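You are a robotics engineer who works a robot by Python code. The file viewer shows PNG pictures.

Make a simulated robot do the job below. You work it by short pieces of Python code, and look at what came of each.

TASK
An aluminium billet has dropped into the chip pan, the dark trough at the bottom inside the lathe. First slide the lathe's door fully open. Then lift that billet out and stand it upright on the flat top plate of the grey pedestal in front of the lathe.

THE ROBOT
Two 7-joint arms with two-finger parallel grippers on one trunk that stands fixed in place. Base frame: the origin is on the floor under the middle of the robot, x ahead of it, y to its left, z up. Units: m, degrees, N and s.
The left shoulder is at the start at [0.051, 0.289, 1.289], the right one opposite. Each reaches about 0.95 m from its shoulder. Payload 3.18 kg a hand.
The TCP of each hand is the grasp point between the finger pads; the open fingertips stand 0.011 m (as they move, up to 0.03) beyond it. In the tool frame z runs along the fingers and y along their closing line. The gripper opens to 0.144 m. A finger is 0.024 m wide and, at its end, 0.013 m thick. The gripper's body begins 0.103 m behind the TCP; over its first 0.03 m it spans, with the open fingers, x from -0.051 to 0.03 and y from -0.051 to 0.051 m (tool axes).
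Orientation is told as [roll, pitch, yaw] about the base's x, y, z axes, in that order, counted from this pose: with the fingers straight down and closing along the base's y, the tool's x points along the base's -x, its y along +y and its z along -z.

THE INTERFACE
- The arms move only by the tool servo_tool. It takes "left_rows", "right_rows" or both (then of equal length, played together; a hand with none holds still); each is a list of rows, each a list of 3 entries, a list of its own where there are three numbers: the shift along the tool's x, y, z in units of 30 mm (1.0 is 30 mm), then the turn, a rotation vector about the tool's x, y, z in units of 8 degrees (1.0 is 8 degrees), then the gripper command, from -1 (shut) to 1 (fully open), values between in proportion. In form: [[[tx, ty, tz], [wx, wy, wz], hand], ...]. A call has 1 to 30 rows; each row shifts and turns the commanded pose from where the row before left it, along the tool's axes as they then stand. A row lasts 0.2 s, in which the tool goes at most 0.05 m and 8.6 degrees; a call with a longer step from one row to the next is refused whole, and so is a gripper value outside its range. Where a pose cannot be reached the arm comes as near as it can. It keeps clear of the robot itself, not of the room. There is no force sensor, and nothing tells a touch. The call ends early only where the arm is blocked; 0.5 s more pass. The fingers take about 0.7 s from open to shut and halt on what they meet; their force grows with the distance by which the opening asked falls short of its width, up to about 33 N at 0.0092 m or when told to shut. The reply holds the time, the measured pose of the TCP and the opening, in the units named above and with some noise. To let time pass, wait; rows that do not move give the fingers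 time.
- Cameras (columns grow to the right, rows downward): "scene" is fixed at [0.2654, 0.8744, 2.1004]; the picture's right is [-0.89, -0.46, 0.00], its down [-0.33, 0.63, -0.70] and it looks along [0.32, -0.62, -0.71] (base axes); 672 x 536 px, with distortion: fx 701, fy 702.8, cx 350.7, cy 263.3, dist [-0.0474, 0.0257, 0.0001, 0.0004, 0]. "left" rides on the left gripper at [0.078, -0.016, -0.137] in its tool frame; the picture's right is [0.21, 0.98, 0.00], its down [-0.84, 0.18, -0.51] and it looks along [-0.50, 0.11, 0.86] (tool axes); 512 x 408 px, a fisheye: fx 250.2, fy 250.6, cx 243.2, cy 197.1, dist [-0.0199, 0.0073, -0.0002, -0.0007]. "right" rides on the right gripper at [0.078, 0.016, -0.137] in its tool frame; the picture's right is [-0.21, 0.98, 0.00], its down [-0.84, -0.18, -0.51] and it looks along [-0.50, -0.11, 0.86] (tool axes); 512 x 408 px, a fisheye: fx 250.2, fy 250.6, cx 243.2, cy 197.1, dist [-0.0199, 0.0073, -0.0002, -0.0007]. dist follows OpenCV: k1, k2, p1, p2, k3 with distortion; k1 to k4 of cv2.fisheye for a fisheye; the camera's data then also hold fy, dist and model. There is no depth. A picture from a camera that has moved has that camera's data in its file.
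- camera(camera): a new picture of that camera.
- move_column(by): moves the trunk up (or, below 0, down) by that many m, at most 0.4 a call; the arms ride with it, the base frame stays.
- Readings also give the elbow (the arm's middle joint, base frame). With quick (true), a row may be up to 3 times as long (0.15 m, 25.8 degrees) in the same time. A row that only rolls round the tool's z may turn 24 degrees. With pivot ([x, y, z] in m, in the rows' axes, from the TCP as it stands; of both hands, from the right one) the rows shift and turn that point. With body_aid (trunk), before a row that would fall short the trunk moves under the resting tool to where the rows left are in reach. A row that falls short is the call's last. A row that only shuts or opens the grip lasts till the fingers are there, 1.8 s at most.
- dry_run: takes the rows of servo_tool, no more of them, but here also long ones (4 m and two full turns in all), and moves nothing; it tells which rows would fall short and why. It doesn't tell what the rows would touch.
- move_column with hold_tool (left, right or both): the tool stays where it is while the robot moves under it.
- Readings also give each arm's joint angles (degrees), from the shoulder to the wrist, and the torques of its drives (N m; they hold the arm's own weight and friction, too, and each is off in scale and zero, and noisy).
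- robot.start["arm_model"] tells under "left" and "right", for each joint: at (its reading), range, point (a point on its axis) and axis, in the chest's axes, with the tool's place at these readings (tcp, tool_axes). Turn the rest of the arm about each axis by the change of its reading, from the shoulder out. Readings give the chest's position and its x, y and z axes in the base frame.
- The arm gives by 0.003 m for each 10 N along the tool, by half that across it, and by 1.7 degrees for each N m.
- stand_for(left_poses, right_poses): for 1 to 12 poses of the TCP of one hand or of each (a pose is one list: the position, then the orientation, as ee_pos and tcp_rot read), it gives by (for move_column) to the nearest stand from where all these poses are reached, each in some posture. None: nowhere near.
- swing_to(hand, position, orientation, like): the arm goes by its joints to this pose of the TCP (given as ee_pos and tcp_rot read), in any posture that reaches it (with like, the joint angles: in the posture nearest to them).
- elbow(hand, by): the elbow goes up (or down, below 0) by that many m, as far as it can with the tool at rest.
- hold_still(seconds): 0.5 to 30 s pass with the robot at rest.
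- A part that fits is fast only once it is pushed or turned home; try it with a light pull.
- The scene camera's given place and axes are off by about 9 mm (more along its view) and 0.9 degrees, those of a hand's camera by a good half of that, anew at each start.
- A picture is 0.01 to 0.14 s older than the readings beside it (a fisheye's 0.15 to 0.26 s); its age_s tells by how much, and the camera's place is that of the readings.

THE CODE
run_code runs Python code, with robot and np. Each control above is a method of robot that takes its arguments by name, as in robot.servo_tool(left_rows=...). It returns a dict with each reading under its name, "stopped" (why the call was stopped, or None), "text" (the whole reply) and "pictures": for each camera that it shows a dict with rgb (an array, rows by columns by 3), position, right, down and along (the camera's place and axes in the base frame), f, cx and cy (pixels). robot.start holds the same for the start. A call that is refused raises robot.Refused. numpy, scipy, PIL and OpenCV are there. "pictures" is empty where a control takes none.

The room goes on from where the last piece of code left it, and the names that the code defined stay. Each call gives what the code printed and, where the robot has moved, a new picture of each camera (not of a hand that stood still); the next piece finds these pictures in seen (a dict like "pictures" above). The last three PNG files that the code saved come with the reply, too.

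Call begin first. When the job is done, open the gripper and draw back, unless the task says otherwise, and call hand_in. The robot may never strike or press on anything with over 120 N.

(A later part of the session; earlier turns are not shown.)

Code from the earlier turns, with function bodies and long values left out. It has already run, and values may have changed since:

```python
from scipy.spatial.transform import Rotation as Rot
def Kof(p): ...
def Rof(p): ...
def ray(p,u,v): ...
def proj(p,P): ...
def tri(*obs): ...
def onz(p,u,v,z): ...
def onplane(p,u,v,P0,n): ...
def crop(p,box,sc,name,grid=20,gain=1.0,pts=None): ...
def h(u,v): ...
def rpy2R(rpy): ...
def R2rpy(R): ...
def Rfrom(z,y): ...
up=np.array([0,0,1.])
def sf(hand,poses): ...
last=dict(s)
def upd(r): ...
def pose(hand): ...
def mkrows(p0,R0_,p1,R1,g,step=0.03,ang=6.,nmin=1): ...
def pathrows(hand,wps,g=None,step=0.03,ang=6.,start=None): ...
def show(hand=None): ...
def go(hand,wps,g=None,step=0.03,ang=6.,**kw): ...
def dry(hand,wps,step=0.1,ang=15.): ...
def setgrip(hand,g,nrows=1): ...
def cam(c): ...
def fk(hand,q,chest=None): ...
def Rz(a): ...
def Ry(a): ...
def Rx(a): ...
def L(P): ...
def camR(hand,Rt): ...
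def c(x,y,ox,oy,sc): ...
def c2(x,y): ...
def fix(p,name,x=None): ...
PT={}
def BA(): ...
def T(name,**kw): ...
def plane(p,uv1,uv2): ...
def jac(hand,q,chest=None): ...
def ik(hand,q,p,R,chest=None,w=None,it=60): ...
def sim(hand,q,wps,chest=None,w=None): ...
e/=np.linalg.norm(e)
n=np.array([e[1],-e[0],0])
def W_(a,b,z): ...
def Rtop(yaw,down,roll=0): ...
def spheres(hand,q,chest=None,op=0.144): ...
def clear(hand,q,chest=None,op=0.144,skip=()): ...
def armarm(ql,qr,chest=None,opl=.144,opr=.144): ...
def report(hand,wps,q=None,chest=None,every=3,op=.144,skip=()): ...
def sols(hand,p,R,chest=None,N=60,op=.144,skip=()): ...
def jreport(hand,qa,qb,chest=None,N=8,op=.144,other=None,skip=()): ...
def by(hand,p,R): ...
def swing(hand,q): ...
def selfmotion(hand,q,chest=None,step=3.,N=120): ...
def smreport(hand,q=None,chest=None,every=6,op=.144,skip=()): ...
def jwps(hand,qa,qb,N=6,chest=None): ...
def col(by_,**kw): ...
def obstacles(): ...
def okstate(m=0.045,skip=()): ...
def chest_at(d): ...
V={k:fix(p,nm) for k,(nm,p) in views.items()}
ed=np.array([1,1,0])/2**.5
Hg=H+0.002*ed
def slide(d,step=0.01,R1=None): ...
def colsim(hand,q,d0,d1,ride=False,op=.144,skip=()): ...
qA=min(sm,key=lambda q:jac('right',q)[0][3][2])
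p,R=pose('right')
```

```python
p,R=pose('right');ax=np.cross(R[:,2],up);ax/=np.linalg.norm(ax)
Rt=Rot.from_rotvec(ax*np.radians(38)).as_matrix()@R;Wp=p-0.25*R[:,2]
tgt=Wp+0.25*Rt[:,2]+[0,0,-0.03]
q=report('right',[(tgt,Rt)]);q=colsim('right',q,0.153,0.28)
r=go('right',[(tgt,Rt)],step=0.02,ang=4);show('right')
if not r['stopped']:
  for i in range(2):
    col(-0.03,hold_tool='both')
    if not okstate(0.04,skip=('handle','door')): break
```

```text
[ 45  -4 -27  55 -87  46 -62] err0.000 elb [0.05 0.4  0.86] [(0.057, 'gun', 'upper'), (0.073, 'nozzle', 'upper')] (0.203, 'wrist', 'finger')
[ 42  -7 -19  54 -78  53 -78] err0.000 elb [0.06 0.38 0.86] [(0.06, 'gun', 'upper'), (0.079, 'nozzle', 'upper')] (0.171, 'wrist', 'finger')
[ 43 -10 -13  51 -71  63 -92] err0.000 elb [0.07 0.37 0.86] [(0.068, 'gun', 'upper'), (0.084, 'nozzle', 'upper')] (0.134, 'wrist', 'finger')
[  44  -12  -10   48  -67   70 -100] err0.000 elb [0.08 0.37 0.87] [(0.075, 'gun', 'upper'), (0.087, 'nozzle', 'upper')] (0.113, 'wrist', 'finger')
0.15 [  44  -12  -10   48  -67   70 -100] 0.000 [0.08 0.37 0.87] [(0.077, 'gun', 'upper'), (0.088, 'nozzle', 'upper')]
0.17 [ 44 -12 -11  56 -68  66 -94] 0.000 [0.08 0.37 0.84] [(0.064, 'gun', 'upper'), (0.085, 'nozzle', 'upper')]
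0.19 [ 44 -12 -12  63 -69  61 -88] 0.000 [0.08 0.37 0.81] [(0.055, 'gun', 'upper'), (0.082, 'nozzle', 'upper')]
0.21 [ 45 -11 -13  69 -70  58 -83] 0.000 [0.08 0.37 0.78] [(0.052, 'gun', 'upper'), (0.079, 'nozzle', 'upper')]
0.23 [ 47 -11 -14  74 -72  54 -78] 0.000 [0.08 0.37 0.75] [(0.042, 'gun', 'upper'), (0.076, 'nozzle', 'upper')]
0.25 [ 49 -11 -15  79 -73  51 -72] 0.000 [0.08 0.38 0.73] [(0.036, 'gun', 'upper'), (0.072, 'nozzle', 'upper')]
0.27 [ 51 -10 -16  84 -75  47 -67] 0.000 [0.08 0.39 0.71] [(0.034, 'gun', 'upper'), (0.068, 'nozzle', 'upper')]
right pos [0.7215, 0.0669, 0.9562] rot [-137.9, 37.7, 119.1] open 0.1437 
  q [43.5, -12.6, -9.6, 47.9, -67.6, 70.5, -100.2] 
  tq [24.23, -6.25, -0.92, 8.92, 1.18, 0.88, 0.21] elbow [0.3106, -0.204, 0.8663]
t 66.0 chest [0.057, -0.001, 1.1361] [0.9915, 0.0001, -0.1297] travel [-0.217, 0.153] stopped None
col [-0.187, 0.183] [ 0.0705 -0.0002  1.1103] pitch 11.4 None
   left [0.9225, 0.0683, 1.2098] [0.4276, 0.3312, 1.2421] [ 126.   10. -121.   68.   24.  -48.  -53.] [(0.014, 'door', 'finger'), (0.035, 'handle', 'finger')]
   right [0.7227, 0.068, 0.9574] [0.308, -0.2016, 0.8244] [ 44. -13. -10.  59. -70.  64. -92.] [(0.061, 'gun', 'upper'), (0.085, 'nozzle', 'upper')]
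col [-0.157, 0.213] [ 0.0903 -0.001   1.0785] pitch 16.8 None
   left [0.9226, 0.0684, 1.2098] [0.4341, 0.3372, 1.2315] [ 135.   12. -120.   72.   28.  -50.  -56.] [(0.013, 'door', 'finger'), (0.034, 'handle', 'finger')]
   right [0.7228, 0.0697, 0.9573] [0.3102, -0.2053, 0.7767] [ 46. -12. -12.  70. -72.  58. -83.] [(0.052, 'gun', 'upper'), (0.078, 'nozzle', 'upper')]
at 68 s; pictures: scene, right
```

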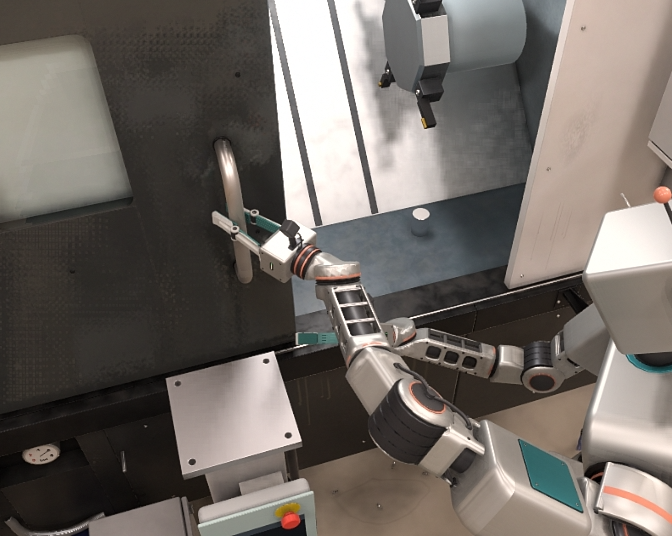

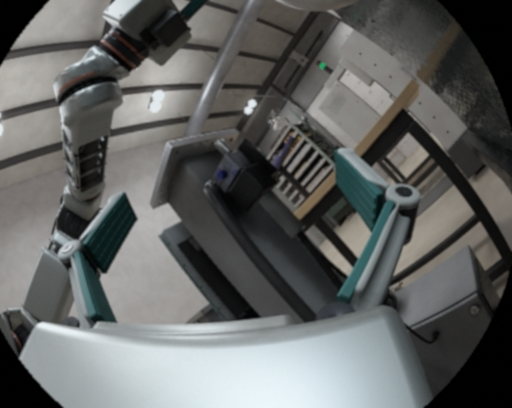

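```python
def chest_at(d):
    pit=np.interp(d,[0,.05,.093,.123,.153,.183,.213,.25,.30,.37],[0,0,1.8,4.1,7.2,11.4,16.8,24.5,36,55])
    return np.array([0.03+0.21*np.sin(np.radians(pit)),0,1.29-d]),Ry(pit)
p,R=pose('left');door_e=0.7
q=report('left',[(p+0.07*ed,Rtop(6,-5)),(p+0.16*ed,Rtop(9,-5))],op=.03,skip=('handle',),every=1)
```

```text
[ 134   10 -121   67   32  -52  -57] err0.000 elb [0.54 0.08 1.23] [(0.046, 'door', 'finger'), (0.09, 'lpanel', 'finger')] (0.114, 'wrist', 'finger')
[ 133    7 -121   60   35  -54  -59] err0.000 elb [0.53 0.09 1.22] [(0.045, 'door', 'finger'), (0.078, 'lpanel', 'finger')] (0.117, 'wrist', 'finger')
[ 131    4 -122   53   39  -55  -61] err0.000 elb [0.52 0.11 1.21] [(0.044, 'door', 'finger'), (0.072, 'lpanel', 'finger')] (0.123, 'wrist', 'finger')
[ 130    3 -123   47   38  -51  -64] err0.000 elb [0.52 0.12 1.2 ] [(0.044, 'door', 'finger'), (0.072, 'lpanel', 'finger')] (0.13, 'fore', 'finger')
[ 128    2 -124   41   39  -46  -67] err0.000 elb [0.52 0.12 1.19] [(0.044, 'door', 'finger'), (0.064, 'ped', 'fore')] (0.134, 'fore', 'finger')
[ 125   -1 -124   31   40  -40  -71] err0.000 elb [0.51 0.14 1.17] [(0.045, 'door', 'finger'), (0.055, 'ped', 'fore')] (0.136, 'fore', 'finger')
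[ 119   -8 -123   10   45  -29  -87] err0.001 elb [0.48 0.17 1.13] [(0.046, 'door', 'finger'), (0.056, 'ped', 'fore')] (0.122, 'fore', 'finger')
at 68 s; pictures: none, as the robot has not moved
```

```python
r=slide(0.06,step=0.01,R1=Rtop(5,-5))
for i in range(4):
    p0,_=pose('left')
    r=slide(0.015,step=0.005)
    p1,_=pose('left')
    if r['stopped'] or (p1-p0)@ed<0.011 or last['left_joint angles'][3]<30: break
```

```text
moved 0.0593 total 0.3053 n 0.001 z 1.2106
left pos [0.964, 0.1108, 1.2106] rot [-179.2, 84.5, 5.7] open 0.0297 
  q [131.3, 5.4, -120.4, 56.3, 36.8, -56.3, -60.3] 
  tq [29.14, 8.55, 5.9, -12.17, -1.0, -2.21, 0.12] elbow [0.4511, 0.2965, 1.2117]
t 70.2 chest [0.0903, -0.001, 1.0787] [0.9573, 0.0002, -0.2893] travel [-0.157, 0.213] stopped None
moved 0.0124 total 0.3176 n 0.0008 z 1.2107
left pos [0.9726, 0.1197, 1.2107] rot [-178.8, 84.4, 6.0] open 0.0297 
  q [130.5, 5.4, -120.7, 53.7, 35.6, -53.6, -61.2] 
  tq [28.81, 11.31, 5.18, -13.25, -0.94, -2.36, 0.17] elbow [0.4506, 0.2967, 1.2057]
t 71.4 chest [0.0901, -0.0013, 1.0787] [0.9573, 0.0003, -0.289] travel [-0.157, 0.213] stopped None
moved 0.0162 total 0.3338 n 0.0007 z 1.2107
left pos [0.984, 0.1312, 1.2107] rot [-178.7, 84.4, 6.1] open 0.0297 
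  q [129.6, 5.0, -121.0, 50.3, 34.7, -50.5, -62.5] 
  tq [29.95, 10.28, 5.45, -13.06, -0.8, -2.24, 0.08] elbow [0.4509, 0.2956, 1.1992]
t 72.6 chest [0.0899, -0.0012, 1.0787] [0.9574, 0.0003, -0.2889] travel [-0.157, 0.213] stopped None
moved 0.0148 total 0.3486 n 0.0005 z 1.2094
left pos [0.9943, 0.1418, 1.2094] rot [-178.5, 84.3, 6.2] open 0.0297 
  q [128.5, 4.5, -121.4, 46.5, 33.9, -47.0, -64.0] 
  tq [28.97, 9.61, 4.8, -12.42, -0.57, -2.04, 0.1] elbow [0.4525, 0.291, 1.1963]
t 73.7 chest [0.0898, -0.0012, 1.0788] [0.9575, 0.0002, -0.2886] travel [-0.157, 0.213] stopped None
moved 0.0132 total 0.3618 n 0.0017 z 1.2094
left pos [1.0045, 0.1503, 1.2094] rot [-178.4, 84.3, 6.3] open 0.0297 
  q [127.4, 3.9, -121.7, 42.7, 33.4, -43.9, -65.5] 
  tq [28.2, 12.31, 4.01, -13.94, -0.62, -2.41, 0.25] elbow [0.455, 0.2867, 1.1841]
t 74.8 chest [0.0896, -0.0007, 1.0803] [0.9577, 0.0003, -0.2879] travel [-0.157, 0.213] stopped None
at 75 s; pictures: scene, left
```

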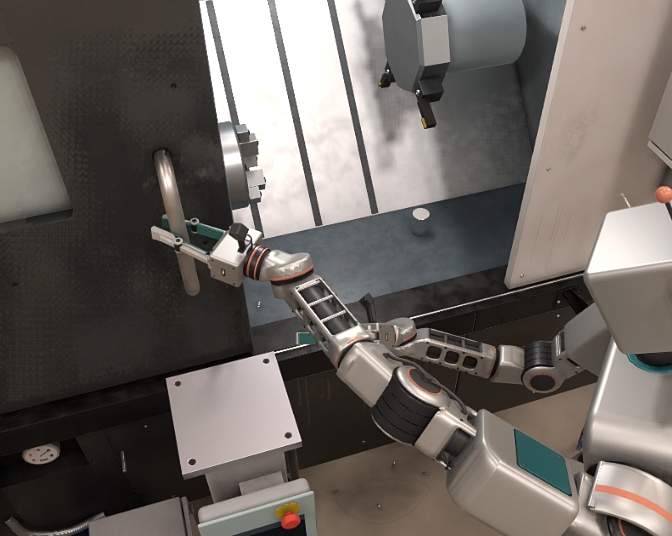

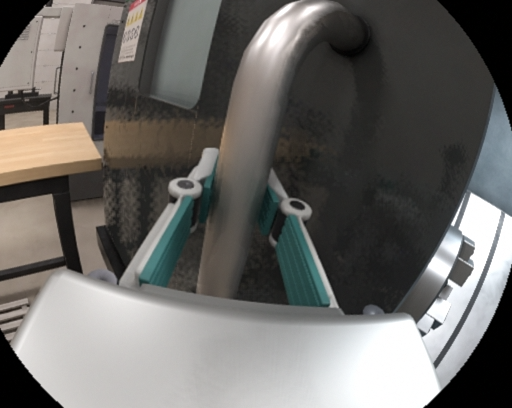

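```python
door_e=0.72
for i in range(3):
    p0,_=pose('left')
    r=slide(0.012,step=0.004)
    p1,_=pose('left');print(clear('left',last['left_joint angles'],op=.03,skip=('handle','door','lpanel'))[:2])
    if r['stopped'] or (p1-p0)@ed<0.008 or last['left_joint angles'][3]<32: break
```

```text
moved 0.0098 total 0.3717 n 0.0078 z 1.2096
left pos [1.0158, 0.1529, 1.2096] rot [-177.6, 84.6, 7.6] open 0.0335 
  q [125.8, 1.3, -121.9, 35.8, 34.9, -40.1, -69.3] 
  tq [25.77, 18.46, 1.93, -14.93, 0.27, -3.66, 0.14] elbow [0.4569, 0.2695, 1.1753]
t 76.1 chest [0.0904, -0.0031, 1.0788] [0.9574, 0.0006, -0.2887] travel [-0.157, 0.213] stopped None
[(0.054, 'ped', 'fore'), (0.069, 'pedcol', 'fore')]
moved 0.0096 total 0.3813 n 0.0122 z 1.2091
left pos [1.0257, 0.1566, 1.2091] rot [-174.3, 85.0, 11.3] open 0.0266 
  q [124.4, -0.3, -120.4, 30.2, 35.9, -36.8, -74.3] 
  tq [27.72, 23.22, 1.54, -17.73, 0.03, -4.9, 0.28] elbow [0.4606, 0.2602, 1.1664]
t 77.4 chest [0.0922, -0.0032, 1.0767] [0.9555, 0.0009, -0.295] travel [-0.157, 0.213] stopped None
[(0.052, 'ped', 'fore'), (0.062, 'pedcol', 'fore')]
at 78 s; pictures: scene, left
```

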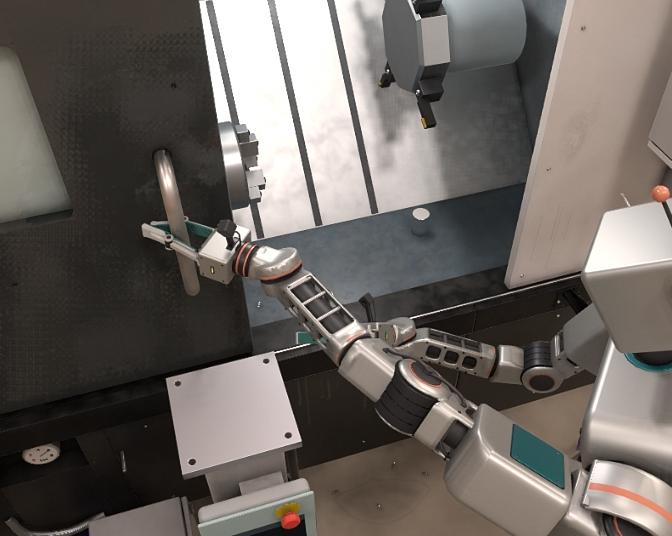

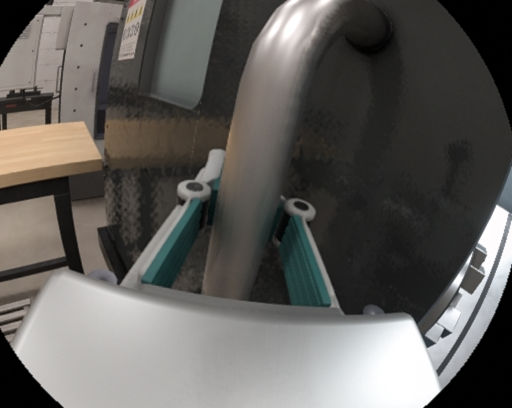

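```python
S7=seen['scene']
setgrip('left',0.15);show('left')
p,R=pose('left')
r=go('left',[(Hg+0.36*ed,R)],step=0.01);show('left')
```

```text
left pos [1.0265, 0.1776, 1.2113] rot [177.0, 84.5, 2.3] open 0.0829 
  q [124.9, 1.9, -120.5, 31.9, 33.9, -36.0, -72.4] 
  tq [29.45, 0.6, 4.81, -5.84, -0.88, -0.19, 0.04] elbow [0.4626, 0.2735, 1.1657]
t 80.7 chest [0.0923, 0.0007, 1.0774] [0.9558, -0.0001, -0.2941] travel [-0.157, 0.213] stopped None
left pos [1.0032, 0.1501, 1.2108] rot [177.1, 84.7, 2.5] open 0.0829 
  q [127.4, 4.4, -118.5, 43.5, 33.6, -45.8, -67.5] 
  tq [29.04, 1.68, 6.37, -5.85, -0.95, -0.49, 0.04] elbow [0.4582, 0.2905, 1.185]
t 82.0 chest [0.0924, 0.0005, 1.0773] [0.9557, 0.0, -0.2944] travel [-0.157, 0.213] stopped None
at 82 s; pictures: scene, left
```

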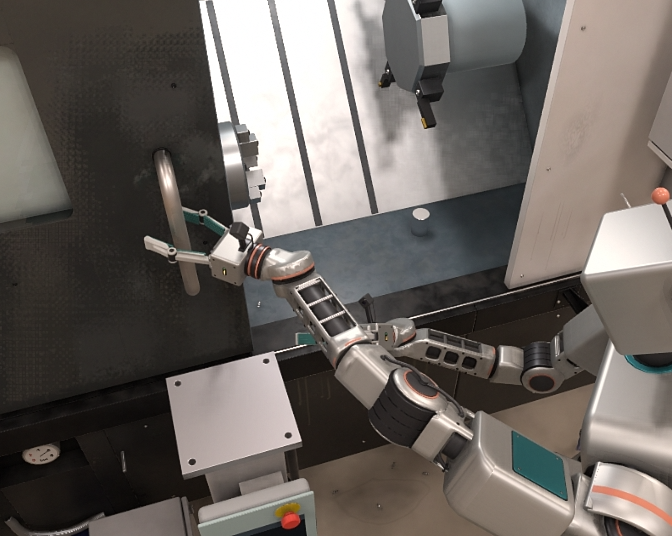

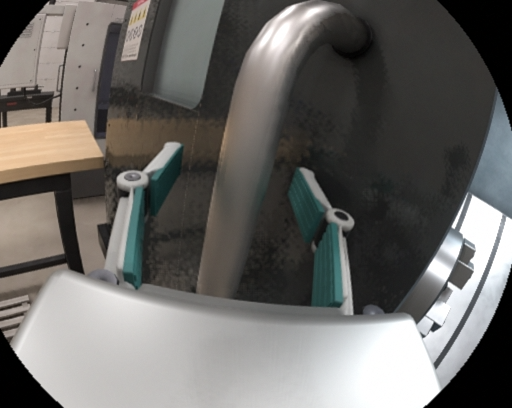

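```python
p,R=pose('left')
q=report('left',[(p-0.09*R[:,2],R),(p-0.15*R[:,2]+[0,0,0.10],Rtop(12,10))],op=.085,skip=('handle',),every=2)
r=go('left',[(p-0.09*R[:,2],R)],step=0.015)
if not r['stopped']: r=go('left',[(p-0.15*R[:,2]+[0,0,0.10],Rtop(12,10))],step=0.02,ang=4)
show('left')
L6=cam('left');V['L6']=fix(L6,'left')
crop(L6,(40,0,300,300),4,'a.png',gain=1.6)
```

```text
[ 130    8 -118   54   34  -53  -64] err0.000 elb [0.54 0.09 1.2 ] [(0.039, 'door', 'finger'), (0.056, 'ped', 'fore')] (0.129, 'wrist', 'finger')
[ 133   14 -116   70   35  -64  -58] err0.000 elb [0.56 0.06 1.21] [(0.063, 'pedcol', 'body'), (0.067, 'door', 'finger')] (0.112, 'wrist', 'finger')
[ 137   16 -114   77   44  -71  -61] err0.000 elb [0.56 0.04 1.24] [(0.081, 'pedcol', 'body'), (0.088, 'door', 'finger')] (0.138, 'wrist', 'finger')
[ 142   15 -112   76   60  -75  -69] err0.000 elb [0.54 0.03 1.27] [(0.103, 'door', 'finger'), (0.122, 'ped', 'body')] (0.201, 'wrist', 'finger')
[ 146   13 -109   72   74  -80  -77] err0.000 elb [0.52 0.03 1.29] [(0.121, 'door', 'finger'), (0.159, 'ped', 'body')] (0.256, 'body', 'finger')
left pos [0.8526, 0.1366, 1.2971] rot [0.2, 80.1, -168.0] open 0.0829 
  q [146.7, 13.0, -108.4, 72.0, 74.1, -80.0, -76.8] 
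  tq [22.67, 1.06, 7.94, -6.46, -1.2, -0.22, 0.0] elbow [0.3992, 0.3413, 1.2946]
t 85.6 chest [0.0917, -0.0007, 1.0767] [0.9545, 0.0, -0.2981] travel [-0.157, 0.213] stopped None
at 86 s; pictures: scene, left, a.png
```

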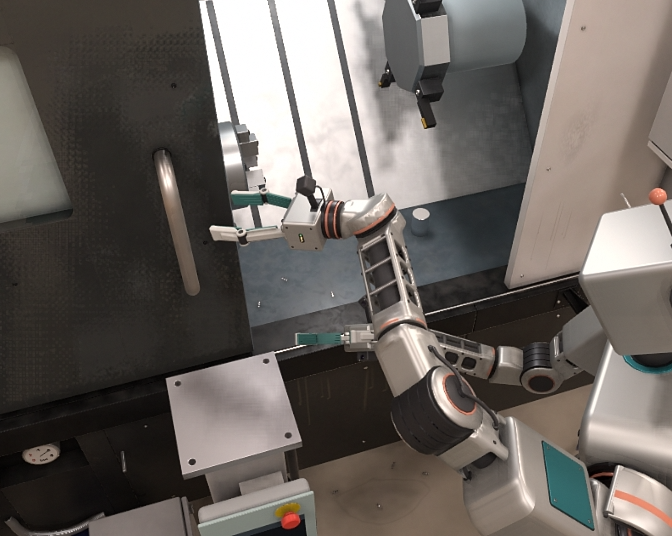

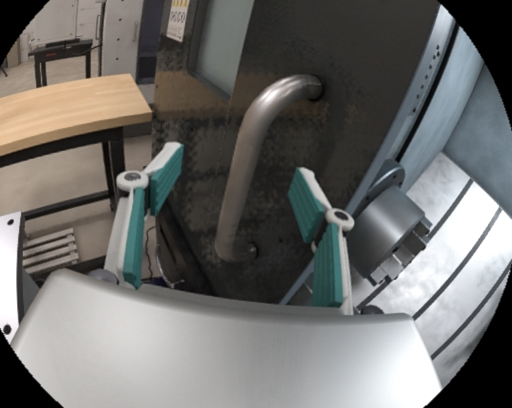

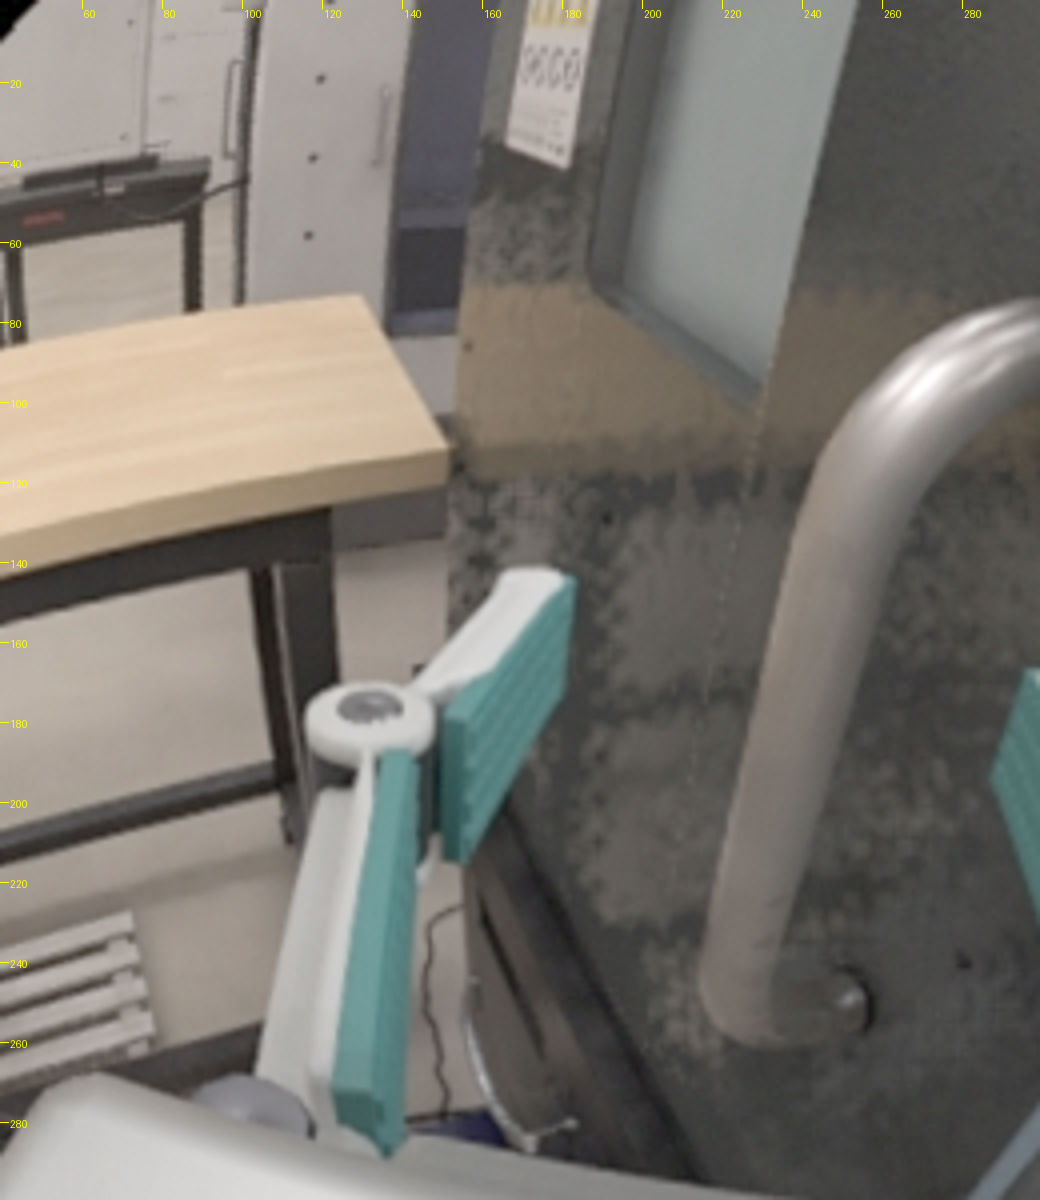

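```python
nn=np.array([1,-1,0])/2**.5;P0=PT['dscr2']
print('left panel end (L1)',L(onplane(V['L1'],*c2(490,372),P0+0.01*nn,nn)),L(onplane(V['L1'],*c2(465,595),P0+0.01*nn,nn)))
print('door far edge before (L1)',L(onplane(V['L1'],*c2(457,335),P0,nn)),L(onplane(V['L1'],*c2(417,590),P0,nn)))
print('door far edge now',L(onplane(V['L6'],*c(458,350,40,0,4),P0,nn)),L(onplane(V['L6'],*c(447,600,40,0,4),P0,nn)))
print('door screw now',L(onplane(V['S'],174,85,P0,nn)),'before',L(onplane(V['S'],367,52.5,P0,nn)))
door_e=0.712
ql=report('left',[(np.array([0.80,0.27,1.45]),Rtop(-5,0))],every=3,op=.085)
```

```text
left panel end (L1) [1.4617 0.6781 0.7129] [1.4749 0.678  1.3685]
door far edge before (L1) [1.2349 0.6707 0.7413] [1.2394 0.6706 1.3972]
door far edge now [1.6458 0.666  1.0668] [1.6566 0.6659 0.7429]
door screw now [0.7662 0.676  1.464 ] before [0.4115 0.68   1.4639]
[ 148   16 -108   74   73  -78  -79] err0.000 elb [0.53 0.01 1.3 ] [(0.118, 'handle', 'finger'), (0.133, 'door', 'finger')] (0.268, 'body', 'finger')
[ 151   25 -106   79   71  -71  -87] err0.000 elb [ 0.55 -0.04  1.3 ] [(0.13, 'handle', 'finger'), (0.166, 'ped', 'body')] (0.311, 'body', 'finger')
[ 153   32 -103   81   71  -62  -97] err0.000 elb [ 0.56 -0.08  1.3 ] [(0.161, 'handle', 'finger'), (0.169, 'screen', 'upper')] (0.36, 'body', 'finger')
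[ 155   38 -101   79   75  -54 -111] err0.000 elb [ 0.57 -0.12  1.29] [(0.175, 'screen', 'upper'), (0.192, 'cart', 'upper')] (0.414, 'body', 'finger')
at 86 s; pictures: none, as the robot has not moved
```

```python
tl=(np.array([0.78,0.22,1.47]),Rtop(-22,0))
ql=report('left',[tl],every=10,op=.085)
r=go('left',[tl]);show('left')
qA=last['right_joint angles']
path=[qA,[50,-17,5,75,-40,55,-70],[54,-19,18,85,20,50,-40],[62,-19,28,90,90,65,-10]]
wps=[]
for a,b in zip(path[:-1],path[1:]): wps+=jwps('right',a,b,3)
for p,R in wps: print(L(p),L(R[:,2]),L(R[:,0]))
q=report('right',wps,every=4)
```

```text
[ 148   17 -107   75   73  -76  -80] err0.000 elb [0.53 0.01 1.3 ] [(0.123, 'handle', 'finger'), (0.133, 'door', 'finger')] (0.269, 'body', 'finger')
[ 152   39  -94   75   93  -44 -136] err0.000 elb [ 0.58 -0.12  1.28] [(0.164, 'screen', 'upper'), (0.192, 'cart', 'upper')] (0.422, 'upper', 'upper')
left pos [0.7823, 0.2199, 1.472] rot [77.9, 89.8, -123.9] open 0.0829 
  q [150.8, 38.0, -91.9, 74.9, 92.4, -44.9, -135.7] 
  tq [19.69, -4.43, 9.01, -4.47, -0.48, 0.94, -0.04] elbow [0.3364, 0.4904, 1.2807]
t 87.7 chest [0.0927, 0.0005, 1.0777] [0.9552, 0.0001, -0.2959] travel [-0.157, 0.213] stopped None
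[0.5356 0.5187 1.0155] [ 0.6706 -0.0997  0.735 ] [-0.2795  0.8839  0.3749]
[0.4932 0.5828 1.0605] [0.5381 0.0704 0.8399] [-0.3033  0.9459  0.115 ]
[0.442  0.6452 1.0895] [0.3801 0.2388 0.8936] [-0.2692  0.9528 -0.1401]
[0.3607 0.7155 1.1115] [0.1262 0.4417 0.8882] [ 0.0153  0.8944 -0.4469]
[0.2833 0.7767 1.1058] [-0.1019  0.6155  0.7815] [ 0.3858  0.7486 -0.5393]
[0.2183 0.8265 1.0792] [-0.2708  0.7515  0.6017] [ 0.7248  0.5704 -0.3863]
[0.165  0.8675 1.0313] [-0.4209  0.85    0.3169] [0.9049 0.4178 0.0814]
[0.1506 0.8974 0.9713] [-0.4107  0.9117 -0.0113] [0.7397 0.3404 0.5804]
[0.177  0.9137 0.9208] [-0.2334  0.9261 -0.2963] [0.3008 0.3585 0.8837]
[ 46 -13 -10  71 -70  58 -81] err0.000 elb [0.08 0.36 0.78] [(0.053, 'gun', 'upper'), (0.079, 'nozzle', 'upper')] (0.421, 'upper', 'upper')
[ 47 -16  -2  72 -63  59 -76] err0.000 elb [0.09 0.35 0.79] [(0.056, 'gun', 'upper'), (0.08, 'nozzle', 'upper')] (0.408, 'finger', 'finger')
[ 49 -19   5  74 -55  59 -70] err0.000 elb [0.11 0.35 0.79] [(0.059, 'gun', 'upper'), (0.08, 'nozzle', 'upper')] (0.408, 'upper', 'upper')
[ 51 -21  12  75 -47  58 -64] err0.000 elb [0.12 0.34 0.8 ] [(0.061, 'gun', 'upper'), (0.08, 'nozzle', 'upper')] (0.402, 'upper', 'upper')
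[ 52 -23  17  77 -37  56 -54] err0.000 elb [0.13 0.34 0.81] [(0.063, 'gun', 'upper'), (0.08, 'nozzle', 'upper')] (0.398, 'upper', 'upper')
[ 53 -23  19  79 -24  55 -48] err0.000 elb [0.13 0.35 0.82] [(0.063, 'gun', 'upper'), (0.08, 'nozzle', 'upper')] (0.398, 'upper', 'upper')
[ 54 -23  20  82 -11  51 -42] err0.000 elb [0.13 0.35 0.82] [(0.064, 'gun', 'upper'), (0.08, 'nozzle', 'upper')] (0.399, 'upper', 'upper')
[ 55 -23  22  83   1  50 -37] err0.000 elb [0.14 0.35 0.82] [(0.064, 'gun', 'upper'), (0.08, 'nozzle', 'upper')] (0.399, 'upper', 'upper')
[ 56 -23  24  85  14  48 -32] err0.000 elb [0.14 0.36 0.82] [(0.064, 'gun', 'upper'), (0.08, 'nozzle', 'upper')] (0.4, 'upper', 'upper')
[ 57 -23  25  85  24  51 -28] err0.000 elb [0.14 0.36 0.83] [(0.064, 'gun', 'upper'), (0.077, 'turret', 'finger')] (0.4, 'upper', 'upper')
[ 59 -23  27  87  37  50 -25] err0.000 elb [0.14 0.36 0.83] [(0.065, 'gun', 'upper'), (0.08, 'nozzle', 'upper')] (0.4, 'upper', 'upper')
[ 60 -23  28  86  48  53 -21] err0.000 elb [0.15 0.37 0.84] [(0.065, 'gun', 'upper'), (0.076, 'turret', 'finger')] (0.401, 'upper', 'upper')
[ 61 -23  30  88  60  54 -18] err0.000 elb [0.15 0.37 0.85] [(0.059, 'turret', 'finger'), (0.066, 'gun', 'upper')] (0.401, 'upper', 'upper')
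[ 63 -23  31  88  71  57 -15] err0.000 elb [0.16 0.38 0.85] [(0.054, 'turret', 'finger'), (0.066, 'gun', 'upper')] (0.401, 'upper', 'upper')
[ 64 -23  33  89  82  59 -11] err0.000 elb [0.16 0.38 0.86] [(0.067, 'gun', 'upper'), (0.072, 'turret', 'finger')] (0.402, 'upper', 'upper')
[ 65 -23  34  90  88  59 -10] err0.000 elb [0.16 0.38 0.86] [(0.067, 'gun', 'upper'), (0.08, 'nozzle', 'upper')] (0.402, 'upper', 'upper')
at 88 s; pictures: scene, left
```

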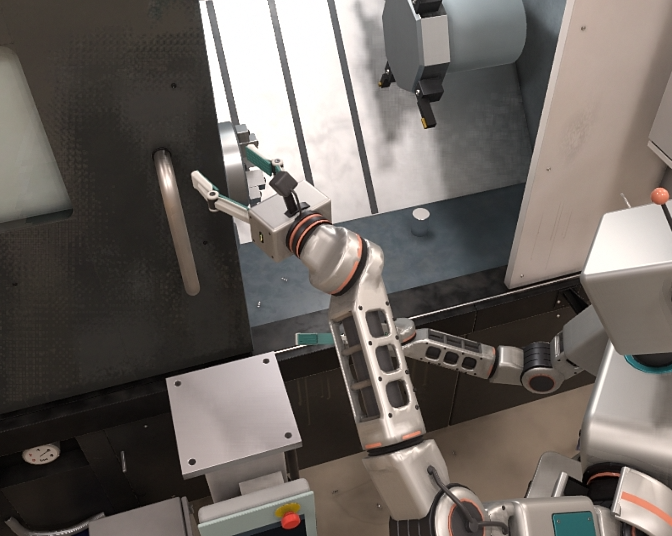

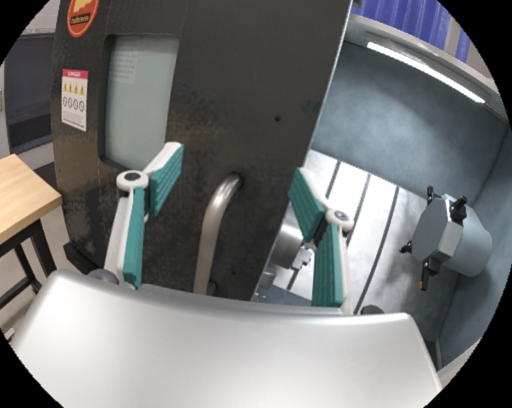

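```python
L7=seen['left'];V['L7']=fix(L7,'left')
T('upper tool',L3=c(452,410,120,0,4),L4=(411,112),L5=(423,95),L7=(463,200))
T('lower tool',L3=c(420,760,120,0,4),L5=(395,218),L7=(424,287),S=(428,126))
T('turret front',L3=c(435,612,120,0,4),S=c2(848,132))
T('chuck jaw',S=(264,184),L6=(430,226))
qA=last['right_joint angles']
path=[qA,[50,-17,2,78,-45,50,-70],[54,-20,8,88,20,40,-40],[62,-20,18,94,90,62,-10],[68,-18,28,92,105,85,-5]]
wps=[]
for a,b in zip(path[:-1],path[1:]): wps+=jwps('right',a,b,3)
for p,R in wps: print(L(p),L(R[:,2]),L(R[:,0]))
q=report('right',wps,every=4,op=.09)
```

```text
upper tool [ 0.8498 -0.6601  1.3944] [0.1462 1.0661 1.3944] [0.0076, 0.0065, 0.0044, 0.0091]
lower tool [ 0.7642 -0.5553  1.0885] [0.1583 0.9313 1.0885] [0.0026, 0.0062, 0.0092, 0.0031]
turret front [ 0.8225 -0.6429  1.1985] [0.1387 1.0348 1.1985] [0.0018, 0.0018]
chuck jaw [0.8241 0.0574 1.3366] [0.6294 0.5351 1.3366] [0.0232, 0.0232]
[0.5418 0.5096 1.0174] [ 0.6881 -0.117   0.7161] [-0.287   0.8626  0.4167]
[0.5074 0.5636 1.0676] [0.5811 0.0298 0.8132] [-0.3272  0.9236  0.1999]
[0.4654 0.6159 1.1059] [0.4557 0.173  0.8731] [-0.3203  0.9471 -0.0205]
[0.403  0.671  1.1411] [0.2384 0.367  0.8991] [-0.0218  0.9276 -0.3728]
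[0.3489 0.722  1.1522] [0.0628 0.5483 0.834 ] [ 0.3805  0.7593 -0.5278]
[0.31   0.7652 1.1472] [-0.0445  0.7017  0.7111] [ 0.7579  0.4874 -0.4336]
[0.2462 0.8167 1.1186] [-0.232   0.8386  0.493 ] [0.9689 0.2438 0.0413]
[0.2181 0.8583 1.0681] [-0.2704  0.9433  0.1925] [0.8065 0.1127 0.5803]
[0.2326 0.8824 1.0179] [-0.1334  0.9859 -0.1008] [0.3482 0.1419 0.9266]
[0.2242 0.8934 0.9823] [-0.1146  0.9573 -0.2653] [0.1613 0.2814 0.9459]
[0.2238 0.898  0.9493] [-0.0615  0.9063 -0.4181] [-0.0256  0.4173  0.9084]
[0.2311 0.8966 0.9213] [ 0.0239  0.8351 -0.5496] [-0.1994  0.5427  0.8159]
[ 46 -13 -10  71 -71  58 -81] err0.000 elb [0.08 0.36 0.78] [(0.054, 'gun', 'upper'), (0.079, 'nozzle', 'upper')] (0.421, 'upper', 'upper')
[ 47 -16  -4  74 -65  57 -76] err0.000 elb [0.09 0.35 0.79] [(0.056, 'gun', 'upper'), (0.08, 'nozzle', 'upper')] (0.398, 'finger', 'finger')
[ 49 -19   3  76 -58  55 -70] err0.000 elb [0.11 0.35 0.8 ] [(0.059, 'gun', 'upper'), (0.08, 'nozzle', 'upper')] (0.395, 'finger', 'finger')
[ 51 -22   9  78 -51  53 -62] err0.000 elb [0.12 0.34 0.81] [(0.062, 'gun', 'upper'), (0.08, 'nozzle', 'upper')] (0.399, 'upper', 'upper')
[ 52 -23  11  80 -40  50 -54] err0.000 elb [0.13 0.34 0.81] [(0.064, 'gun', 'upper'), (0.08, 'nozzle', 'upper')] (0.396, 'upper', 'upper')
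[ 53 -23  11  82 -26  47 -48] err0.000 elb [0.13 0.34 0.81] [(0.064, 'gun', 'upper'), (0.08, 'nozzle', 'upper')] (0.396, 'upper', 'upper')
[ 53 -23  11  85 -12  43 -43] err0.000 elb [0.13 0.34 0.82] [(0.064, 'gun', 'upper'), (0.08, 'nozzle', 'upper')] (0.396, 'upper', 'upper')
[ 54 -23  11  86   1  41 -37] err0.000 elb [0.14 0.35 0.82] [(0.064, 'gun', 'upper'), (0.08, 'nozzle', 'upper')] (0.396, 'upper', 'upper')
[ 55 -23  12  88  15  40 -33] err0.000 elb [0.14 0.35 0.82] [(0.065, 'gun', 'upper'), (0.08, 'nozzle', 'upper')] (0.396, 'upper', 'upper')
[ 56 -23  13  88  26  43 -29] err0.000 elb [0.14 0.35 0.83] [(0.065, 'gun', 'upper'), (0.08, 'nozzle', 'upper')] (0.397, 'upper', 'upper')
[ 57 -23  15  90  39  44 -26] err0.000 elb [0.15 0.36 0.83] [(0.065, 'gun', 'upper'), (0.08, 'nozzle', 'upper')] (0.397, 'upper', 'upper')
[ 59 -23  16  90  49  48 -22] err0.000 elb [0.15 0.36 0.84] [(0.066, 'gun', 'upper'), (0.08, 'nozzle', 'upper')] (0.398, 'upper', 'upper')
[ 60 -23  18  91  61  50 -19] err0.000 elb [0.15 0.36 0.84] [(0.066, 'gun', 'upper'), (0.075, 'turret', 'finger')] (0.398, 'upper', 'upper')
[ 61 -23  19  92  72  54 -15] err0.000 elb [0.16 0.37 0.85] [(0.067, 'gun', 'upper'), (0.08, 'nozzle', 'upper')] (0.398, 'upper', 'upper')
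[ 63 -23  20  93  83  57 -12] err0.000 elb [0.16 0.37 0.85] [(0.064, 'turret', 'finger'), (0.067, 'gun', 'upper')] (0.399, 'upper', 'upper')
[ 65 -23  24  94  92  63  -9] err0.000 elb [0.16 0.38 0.86] [(0.056, 'turret', 'finger'), (0.068, 'gun', 'upper')] (0.4, 'upper', 'upper')
[ 68 -23  31  93  99  72  -8] err0.000 elb [0.17 0.39 0.88] [(0.069, 'gun', 'upper'), (0.08, 'nozzle', 'upper')] (0.401, 'upper', 'upper')
[ 71 -23  35  92 103  79  -7] err0.000 elb [0.18 0.4  0.89] [(0.07, 'gun', 'upper'), (0.08, 'nozzle', 'upper')] (0.402, 'upper', 'upper')
at 88 s; pictures: none, as the robot has not moved
```

```python
_ob=obstacles
def obstacles():
    o=_ob();o['turret']=([-.3,.92,1.04],[.19,1.4,1.55]);o['chuck']=([.55,.9,.95],[.9,1.3,1.35]);return o
wps2=[(p+(0.02*e-0.055*n)*min(1,(i+1)/5),R) for i,(p,R) in enumerate(wps)]
q=report('right',wps2,every=6,op=.09)
print(dry('right',wps2))
Bt=PT['billet']
for yaw,dn in [(-60,50),(-70,55)]:
    Rg=Rtop(yaw,dn);G=Bt-[0,0,0.012]
    q2=report('right',[(G-0.08*Rg[:,2]+[0,0,0.02],Rg),(G,Rg)],q=q,every=4,op=.09,skip=('pan',))
```

```text
[ 46 -13 -10  71 -70  58 -81] err0.000 elb [0.08 0.36 0.78] [(0.054, 'gun', 'upper'), (0.08, 'nozzle', 'upper')] (0.418, 'body', 'finger')
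[ 47 -21   2  77 -59  54 -72] err0.000 elb [0.11 0.33 0.79] [(0.061, 'gun', 'upper'), (0.08, 'nozzle', 'upper')] (0.381, 'finger', 'finger')
[ 49 -23   3  81 -38  50 -65] err0.000 elb [0.12 0.32 0.8 ] [(0.063, 'gun', 'upper'), (0.08, 'nozzle', 'upper')] (0.393, 'upper', 'upper')
[ 49 -23   2  84 -16  47 -60] err0.000 elb [0.12 0.33 0.8 ] [(0.064, 'gun', 'upper'), (0.08, 'nozzle', 'upper')] (0.393, 'upper', 'upper')
[ 50 -23   1  88   5  46 -54] err0.000 elb [0.12 0.33 0.81] [(0.064, 'gun', 'upper'), (0.08, 'nozzle', 'upper')] (0.392, 'upper', 'upper')
[ 51 -23   2  91  23  46 -46] err0.000 elb [0.13 0.33 0.81] [(0.064, 'gun', 'upper'), (0.08, 'nozzle', 'upper')] (0.393, 'upper', 'upper')
[ 52 -23   4  92  36  52 -38] err0.000 elb [0.13 0.34 0.81] [(0.064, 'gun', 'upper'), (0.08, 'nozzle', 'upper')] (0.393, 'upper', 'upper')
[ 54 -23   5  94  50  58 -29] err0.000 elb [0.14 0.34 0.82] [(0.065, 'gun', 'upper'), (0.08, 'nozzle', 'upper')] (0.394, 'upper', 'upper')
[ 55 -23   7  96  65  63 -21] err0.000 elb [0.14 0.35 0.83] [(0.065, 'gun', 'upper'), (0.08, 'nozzle', 'upper')] (0.395, 'upper', 'upper')
[ 57 -23   9  98  79  68 -13] err0.000 elb [0.15 0.35 0.83] [(0.066, 'gun', 'upper'), (0.08, 'nozzle', 'upper')] (0.395, 'upper', 'upper')
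[ 60 -23  15  98  91  78  -7] err0.000 elb [0.15 0.36 0.84] [(0.066, 'gun', 'upper'), (0.08, 'nozzle', 'upper')] (0.397, 'upper', 'upper')
[ 63 -23  22  98 100  89  -4] err0.000 elb [0.16 0.38 0.86] [(0.067, 'gun', 'upper'), (0.08, 'nozzle', 'upper')] (0.399, 'upper', 'upper')
every row is in reach
[ 64 -21  24  97 100  90  -5] err0.000 elb [0.16 0.39 0.86] [(0.066, 'gun', 'upper'), (0.08, 'nozzle', 'upper')] (0.405, 'upper', 'upper')
[ 66 -15  30  88 102  91  -6] err0.000 elb [0.14 0.43 0.86] [(0.053, 'turret', 'cam'), (0.06, 'gun', 'upper')] (0.425, 'upper', 'upper')
[ 69  -6  35  75 104  91  -4] err0.000 elb [0.11 0.48 0.87] [(0.054, 'gun', 'upper'), (0.058, 'turret', 'cam')] (0.437, 'upper', 'upper')
[ 70   2  37  56 110  79   8] err0.000 elb [0.08 0.52 0.87] [(0.044, 'gun', 'upper'), (0.05, 'nozzle', 'upper')] (0.437, 'upper', 'upper')
[ 71   4  37  50 111  74  12] err0.000 elb [0.07 0.53 0.88] [(0.042, 'gun', 'upper'), (0.045, 'nozzle', 'upper')] (0.437, 'upper', 'upper')
[ 65 -21  24  96  99  90  -4] err0.000 elb [0.16 0.39 0.86] [(0.066, 'gun', 'upper'), (0.08, 'nozzle', 'upper')] (0.405, 'upper', 'upper')
[ 70 -14  31  83  97  94  -1] err0.000 elb [0.14 0.44 0.88] [(0.042, 'turret', 'cam'), (0.061, 'gun', 'upper')] (0.426, 'upper', 'upper')
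[76 -4 36 63 96 96  5] err0.000 elb [0.12 0.51 0.9 ] [(0.048, 'turret', 'wrist'), (0.057, 'gun', 'upper')] (0.437, 'upper', 'upper')
[ 78   5  38  42 102  84  20] err0.000 elb [0.08 0.55 0.92] [(0.044, 'nozzle', 'upper'), (0.051, 'gun', 'upper')] (0.437, 'upper', 'upper')
[ 80   8  38  34 103  79  25] err0.000 elb [0.06 0.56 0.93] [(0.039, 'nozzle', 'upper'), (0.048, 'panel', 'fore')] (0.437, 'upper', 'upper')
at 88 s; pictures: scene
```

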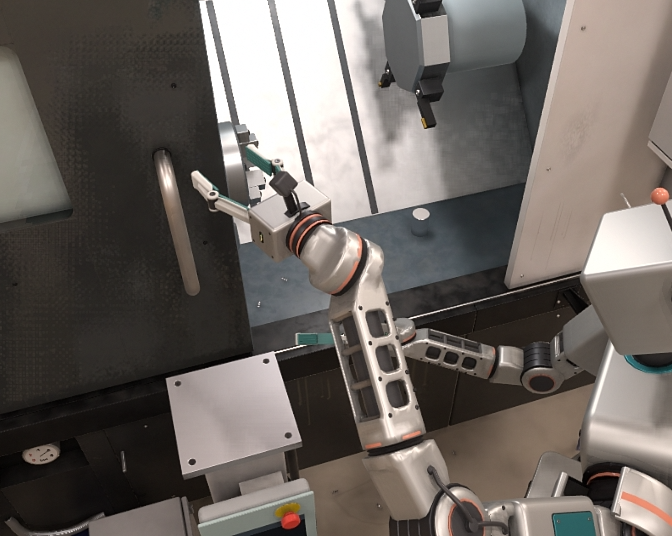

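```python
def run_checked(hand,wps,m=0.04,op=.09,skip=(),g=None,step=0.02,ang=5.,chunk=2):
    for i in range(0,len(wps),chunk):
        part=wps[i:i+chunk]
        o=sim(hand,last[hand+'_joint angles'],part)
        worst=min(clear(hand,q,None,op,skip)[0] for q,er in o);er=max(er for q,er in o)
        if worst[0]<m or er>0.005: print('NOT RUN',i,worst,er);return False
        r=go(hand,part,g=g,step=step,ang=ang)
        c_=clear(hand,last[hand+'_joint angles'],None,op,skip)
        print(i,np.round(last[hand+'_joint angles']).astype(int),'pred',np.round(o[-1][0]).astype(int),'tcp',np.round(L(last[hand+'_ee_pos']),3),'elb',np.round(L(last[hand+'_elbow']),2),c_[:2],'d',last['trunk travel left (down, up)'][1])
        if r['stopped'] or c_[0][0]<m: return False
    return True
run_checked('right',wps2,g=0.25)
```

```text
0 [ 48 -13 -10  77 -44  48 -80] pred [ 47 -20   0  76 -61  54 -73] tcp [0.514 0.541 1.07 ] elb [0.09 0.37 0.78] [(0.053, 'gun', 'upper'), (0.078, 'nozzle', 'upper')] d 0.213
2 [ 49 -14  -9  83  -4  47 -78] pred [ 49 -23   2  83 -25  47 -63] tcp [0.419 0.627 1.142] elb [0.09 0.37 0.79] [(0.054, 'gun', 'upper'), (0.078, 'nozzle', 'upper')] d 0.213
4 [ 51 -12 -10  90  39  54 -64] pred [ 50 -21  -1  91  26  46 -52] tcp [0.331 0.71  1.146] elb [0.09 0.38 0.79] [(0.052, 'gun', 'upper'), (0.075, 'nozzle', 'upper')] d 0.213
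6 [ 54 -12  -3  96  68  76 -29] pred [ 55 -15  -1  96  67  72 -27] tcp [0.237 0.801 1.068] elb [0.1  0.39 0.81] [(0.054, 'gun', 'upper'), (0.075, 'nozzle', 'upper')] d 0.213
8 [57 -9  1 98 93 92 -7] pred [ 58 -16   7  98  91  85  -8] tcp [0.244 0.84  0.982] elb [0.1  0.42 0.82] [(0.052, 'gun', 'upper'), (0.07, 'nozzle', 'upper')] d 0.213
10 [ 60 -10   8  98 103 104   0] pred [ 60 -13  11  98 102 101  -1] tcp [0.252 0.841 0.922] elb [0.1  0.43 0.83] [(0.053, 'gun', 'upper'), (0.07, 'nozzle', 'upper')] d 0.213
at 104 s; pictures: scene, right, left
```

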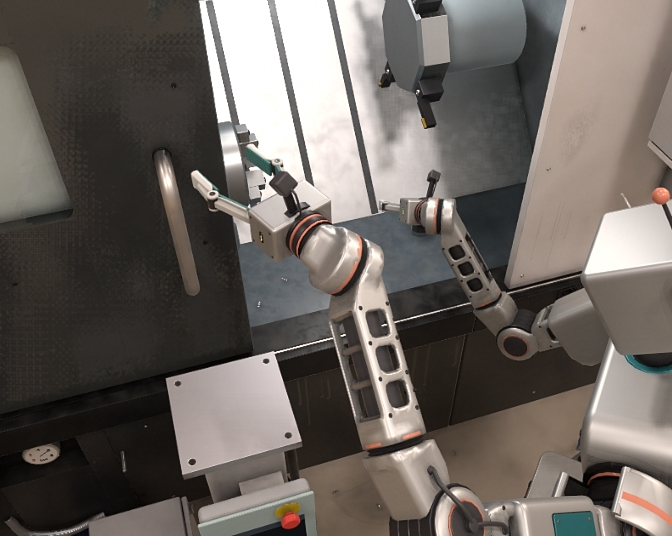

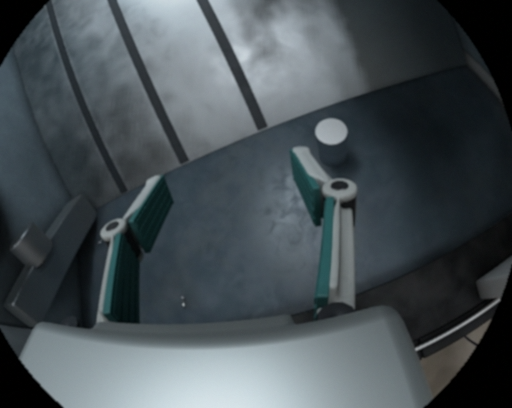

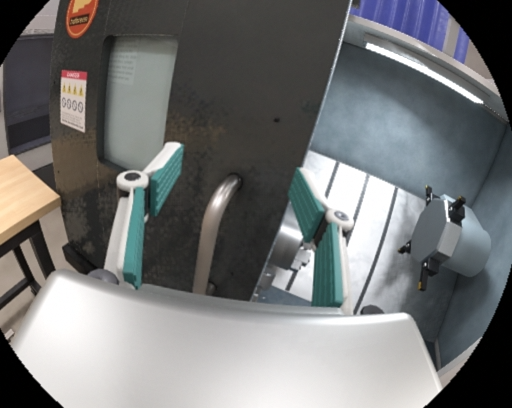

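```python
R2=seen['right'];V['R2']=fix(R2,'right')
crop(V['R2'],(290,95,380,185),10,'a.png',gain=1.6,grid=10,pts=np.array([PT['billet']]))
crop(R2,(0,150,160,340),5,'b.png',gain=1.8)
sm=selfmotion('right',last['right_joint angles'])
for qq in sm[::4]: print(np.round(qq).astype(int),np.round(L(jac('right',qq)[0][3]),3),clear('right',qq,None,.09)[:2])
```

```text
[ 95  45 -76  98 163 123  57] [-0.089  0.645  1.022] [(-0.035, 'panel', 'upper'), (-0.021, 'nozzle', 'upper')]
[ 90  43 -69  98 157 125  52] [-0.086  0.641  1.001] [(-0.031, 'panel', 'upper'), (-0.019, 'nozzle', 'upper')]
[ 85  42 -62  98 152 128  47] [-0.082  0.636  0.979] [(-0.026, 'panel', 'upper'), (-0.017, 'nozzle', 'upper')]
[ 81  40 -55  98 146 130  41] [-0.075  0.628  0.956] [(-0.018, 'panel', 'upper'), (-0.014, 'nozzle', 'upper')]
[ 76  37 -48  98 140 131  35] [-0.067  0.619  0.934] [(-0.01, 'nozzle', 'upper'), (-0.009, 'panel', 'upper')]
[ 72  33 -41  98 134 132  29] [-0.056  0.607  0.911] [(-0.004, 'nozzle', 'upper'), (0.003, 'panel', 'upper')]
[ 69  29 -34  98 128 132  24] [-0.043  0.591  0.889] [(0.002, 'nozzle', 'upper'), (0.01, 'gun', 'upper')]
[ 65  24 -27  98 123 130  18] [-0.025  0.572  0.868] [(0.011, 'nozzle', 'upper'), (0.012, 'gun', 'upper')]
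[ 63  19 -20  98 118 128  13] [-0.005  0.55   0.849] [(0.015, 'gun', 'upper'), (0.021, 'nozzle', 'upper')]
[ 61  13 -14  98 113 124   9] [0.019 0.524 0.834] [(0.021, 'gun', 'upper'), (0.033, 'nozzle', 'upper')]
[ 60   6  -7  98 109 119   5] [0.045 0.496 0.825] [(0.03, 'gun', 'upper'), (0.046, 'nozzle', 'upper')]
[ 59  -1   0  98 106 113   2] [0.073 0.467 0.822] [(0.04, 'gun', 'upper'), (0.059, 'nozzle', 'upper')]
[ 59  -8   6  98 104 106   0] [0.1   0.438 0.825] [(0.051, 'gun', 'upper'), (0.068, 'nozzle', 'upper')]
[ 60 -14  13  98 102  99  -2] [0.126 0.41  0.835] [(0.057, 'gun', 'upper'), (0.074, 'nozzle', 'upper')]
[ 62 -21  19  98 100  92  -3] [0.15  0.385 0.85 ] [(0.063, 'gun', 'upper'), (0.079, 'nozzle', 'upper')]
at 104 s; pictures: a.png, b.png
```

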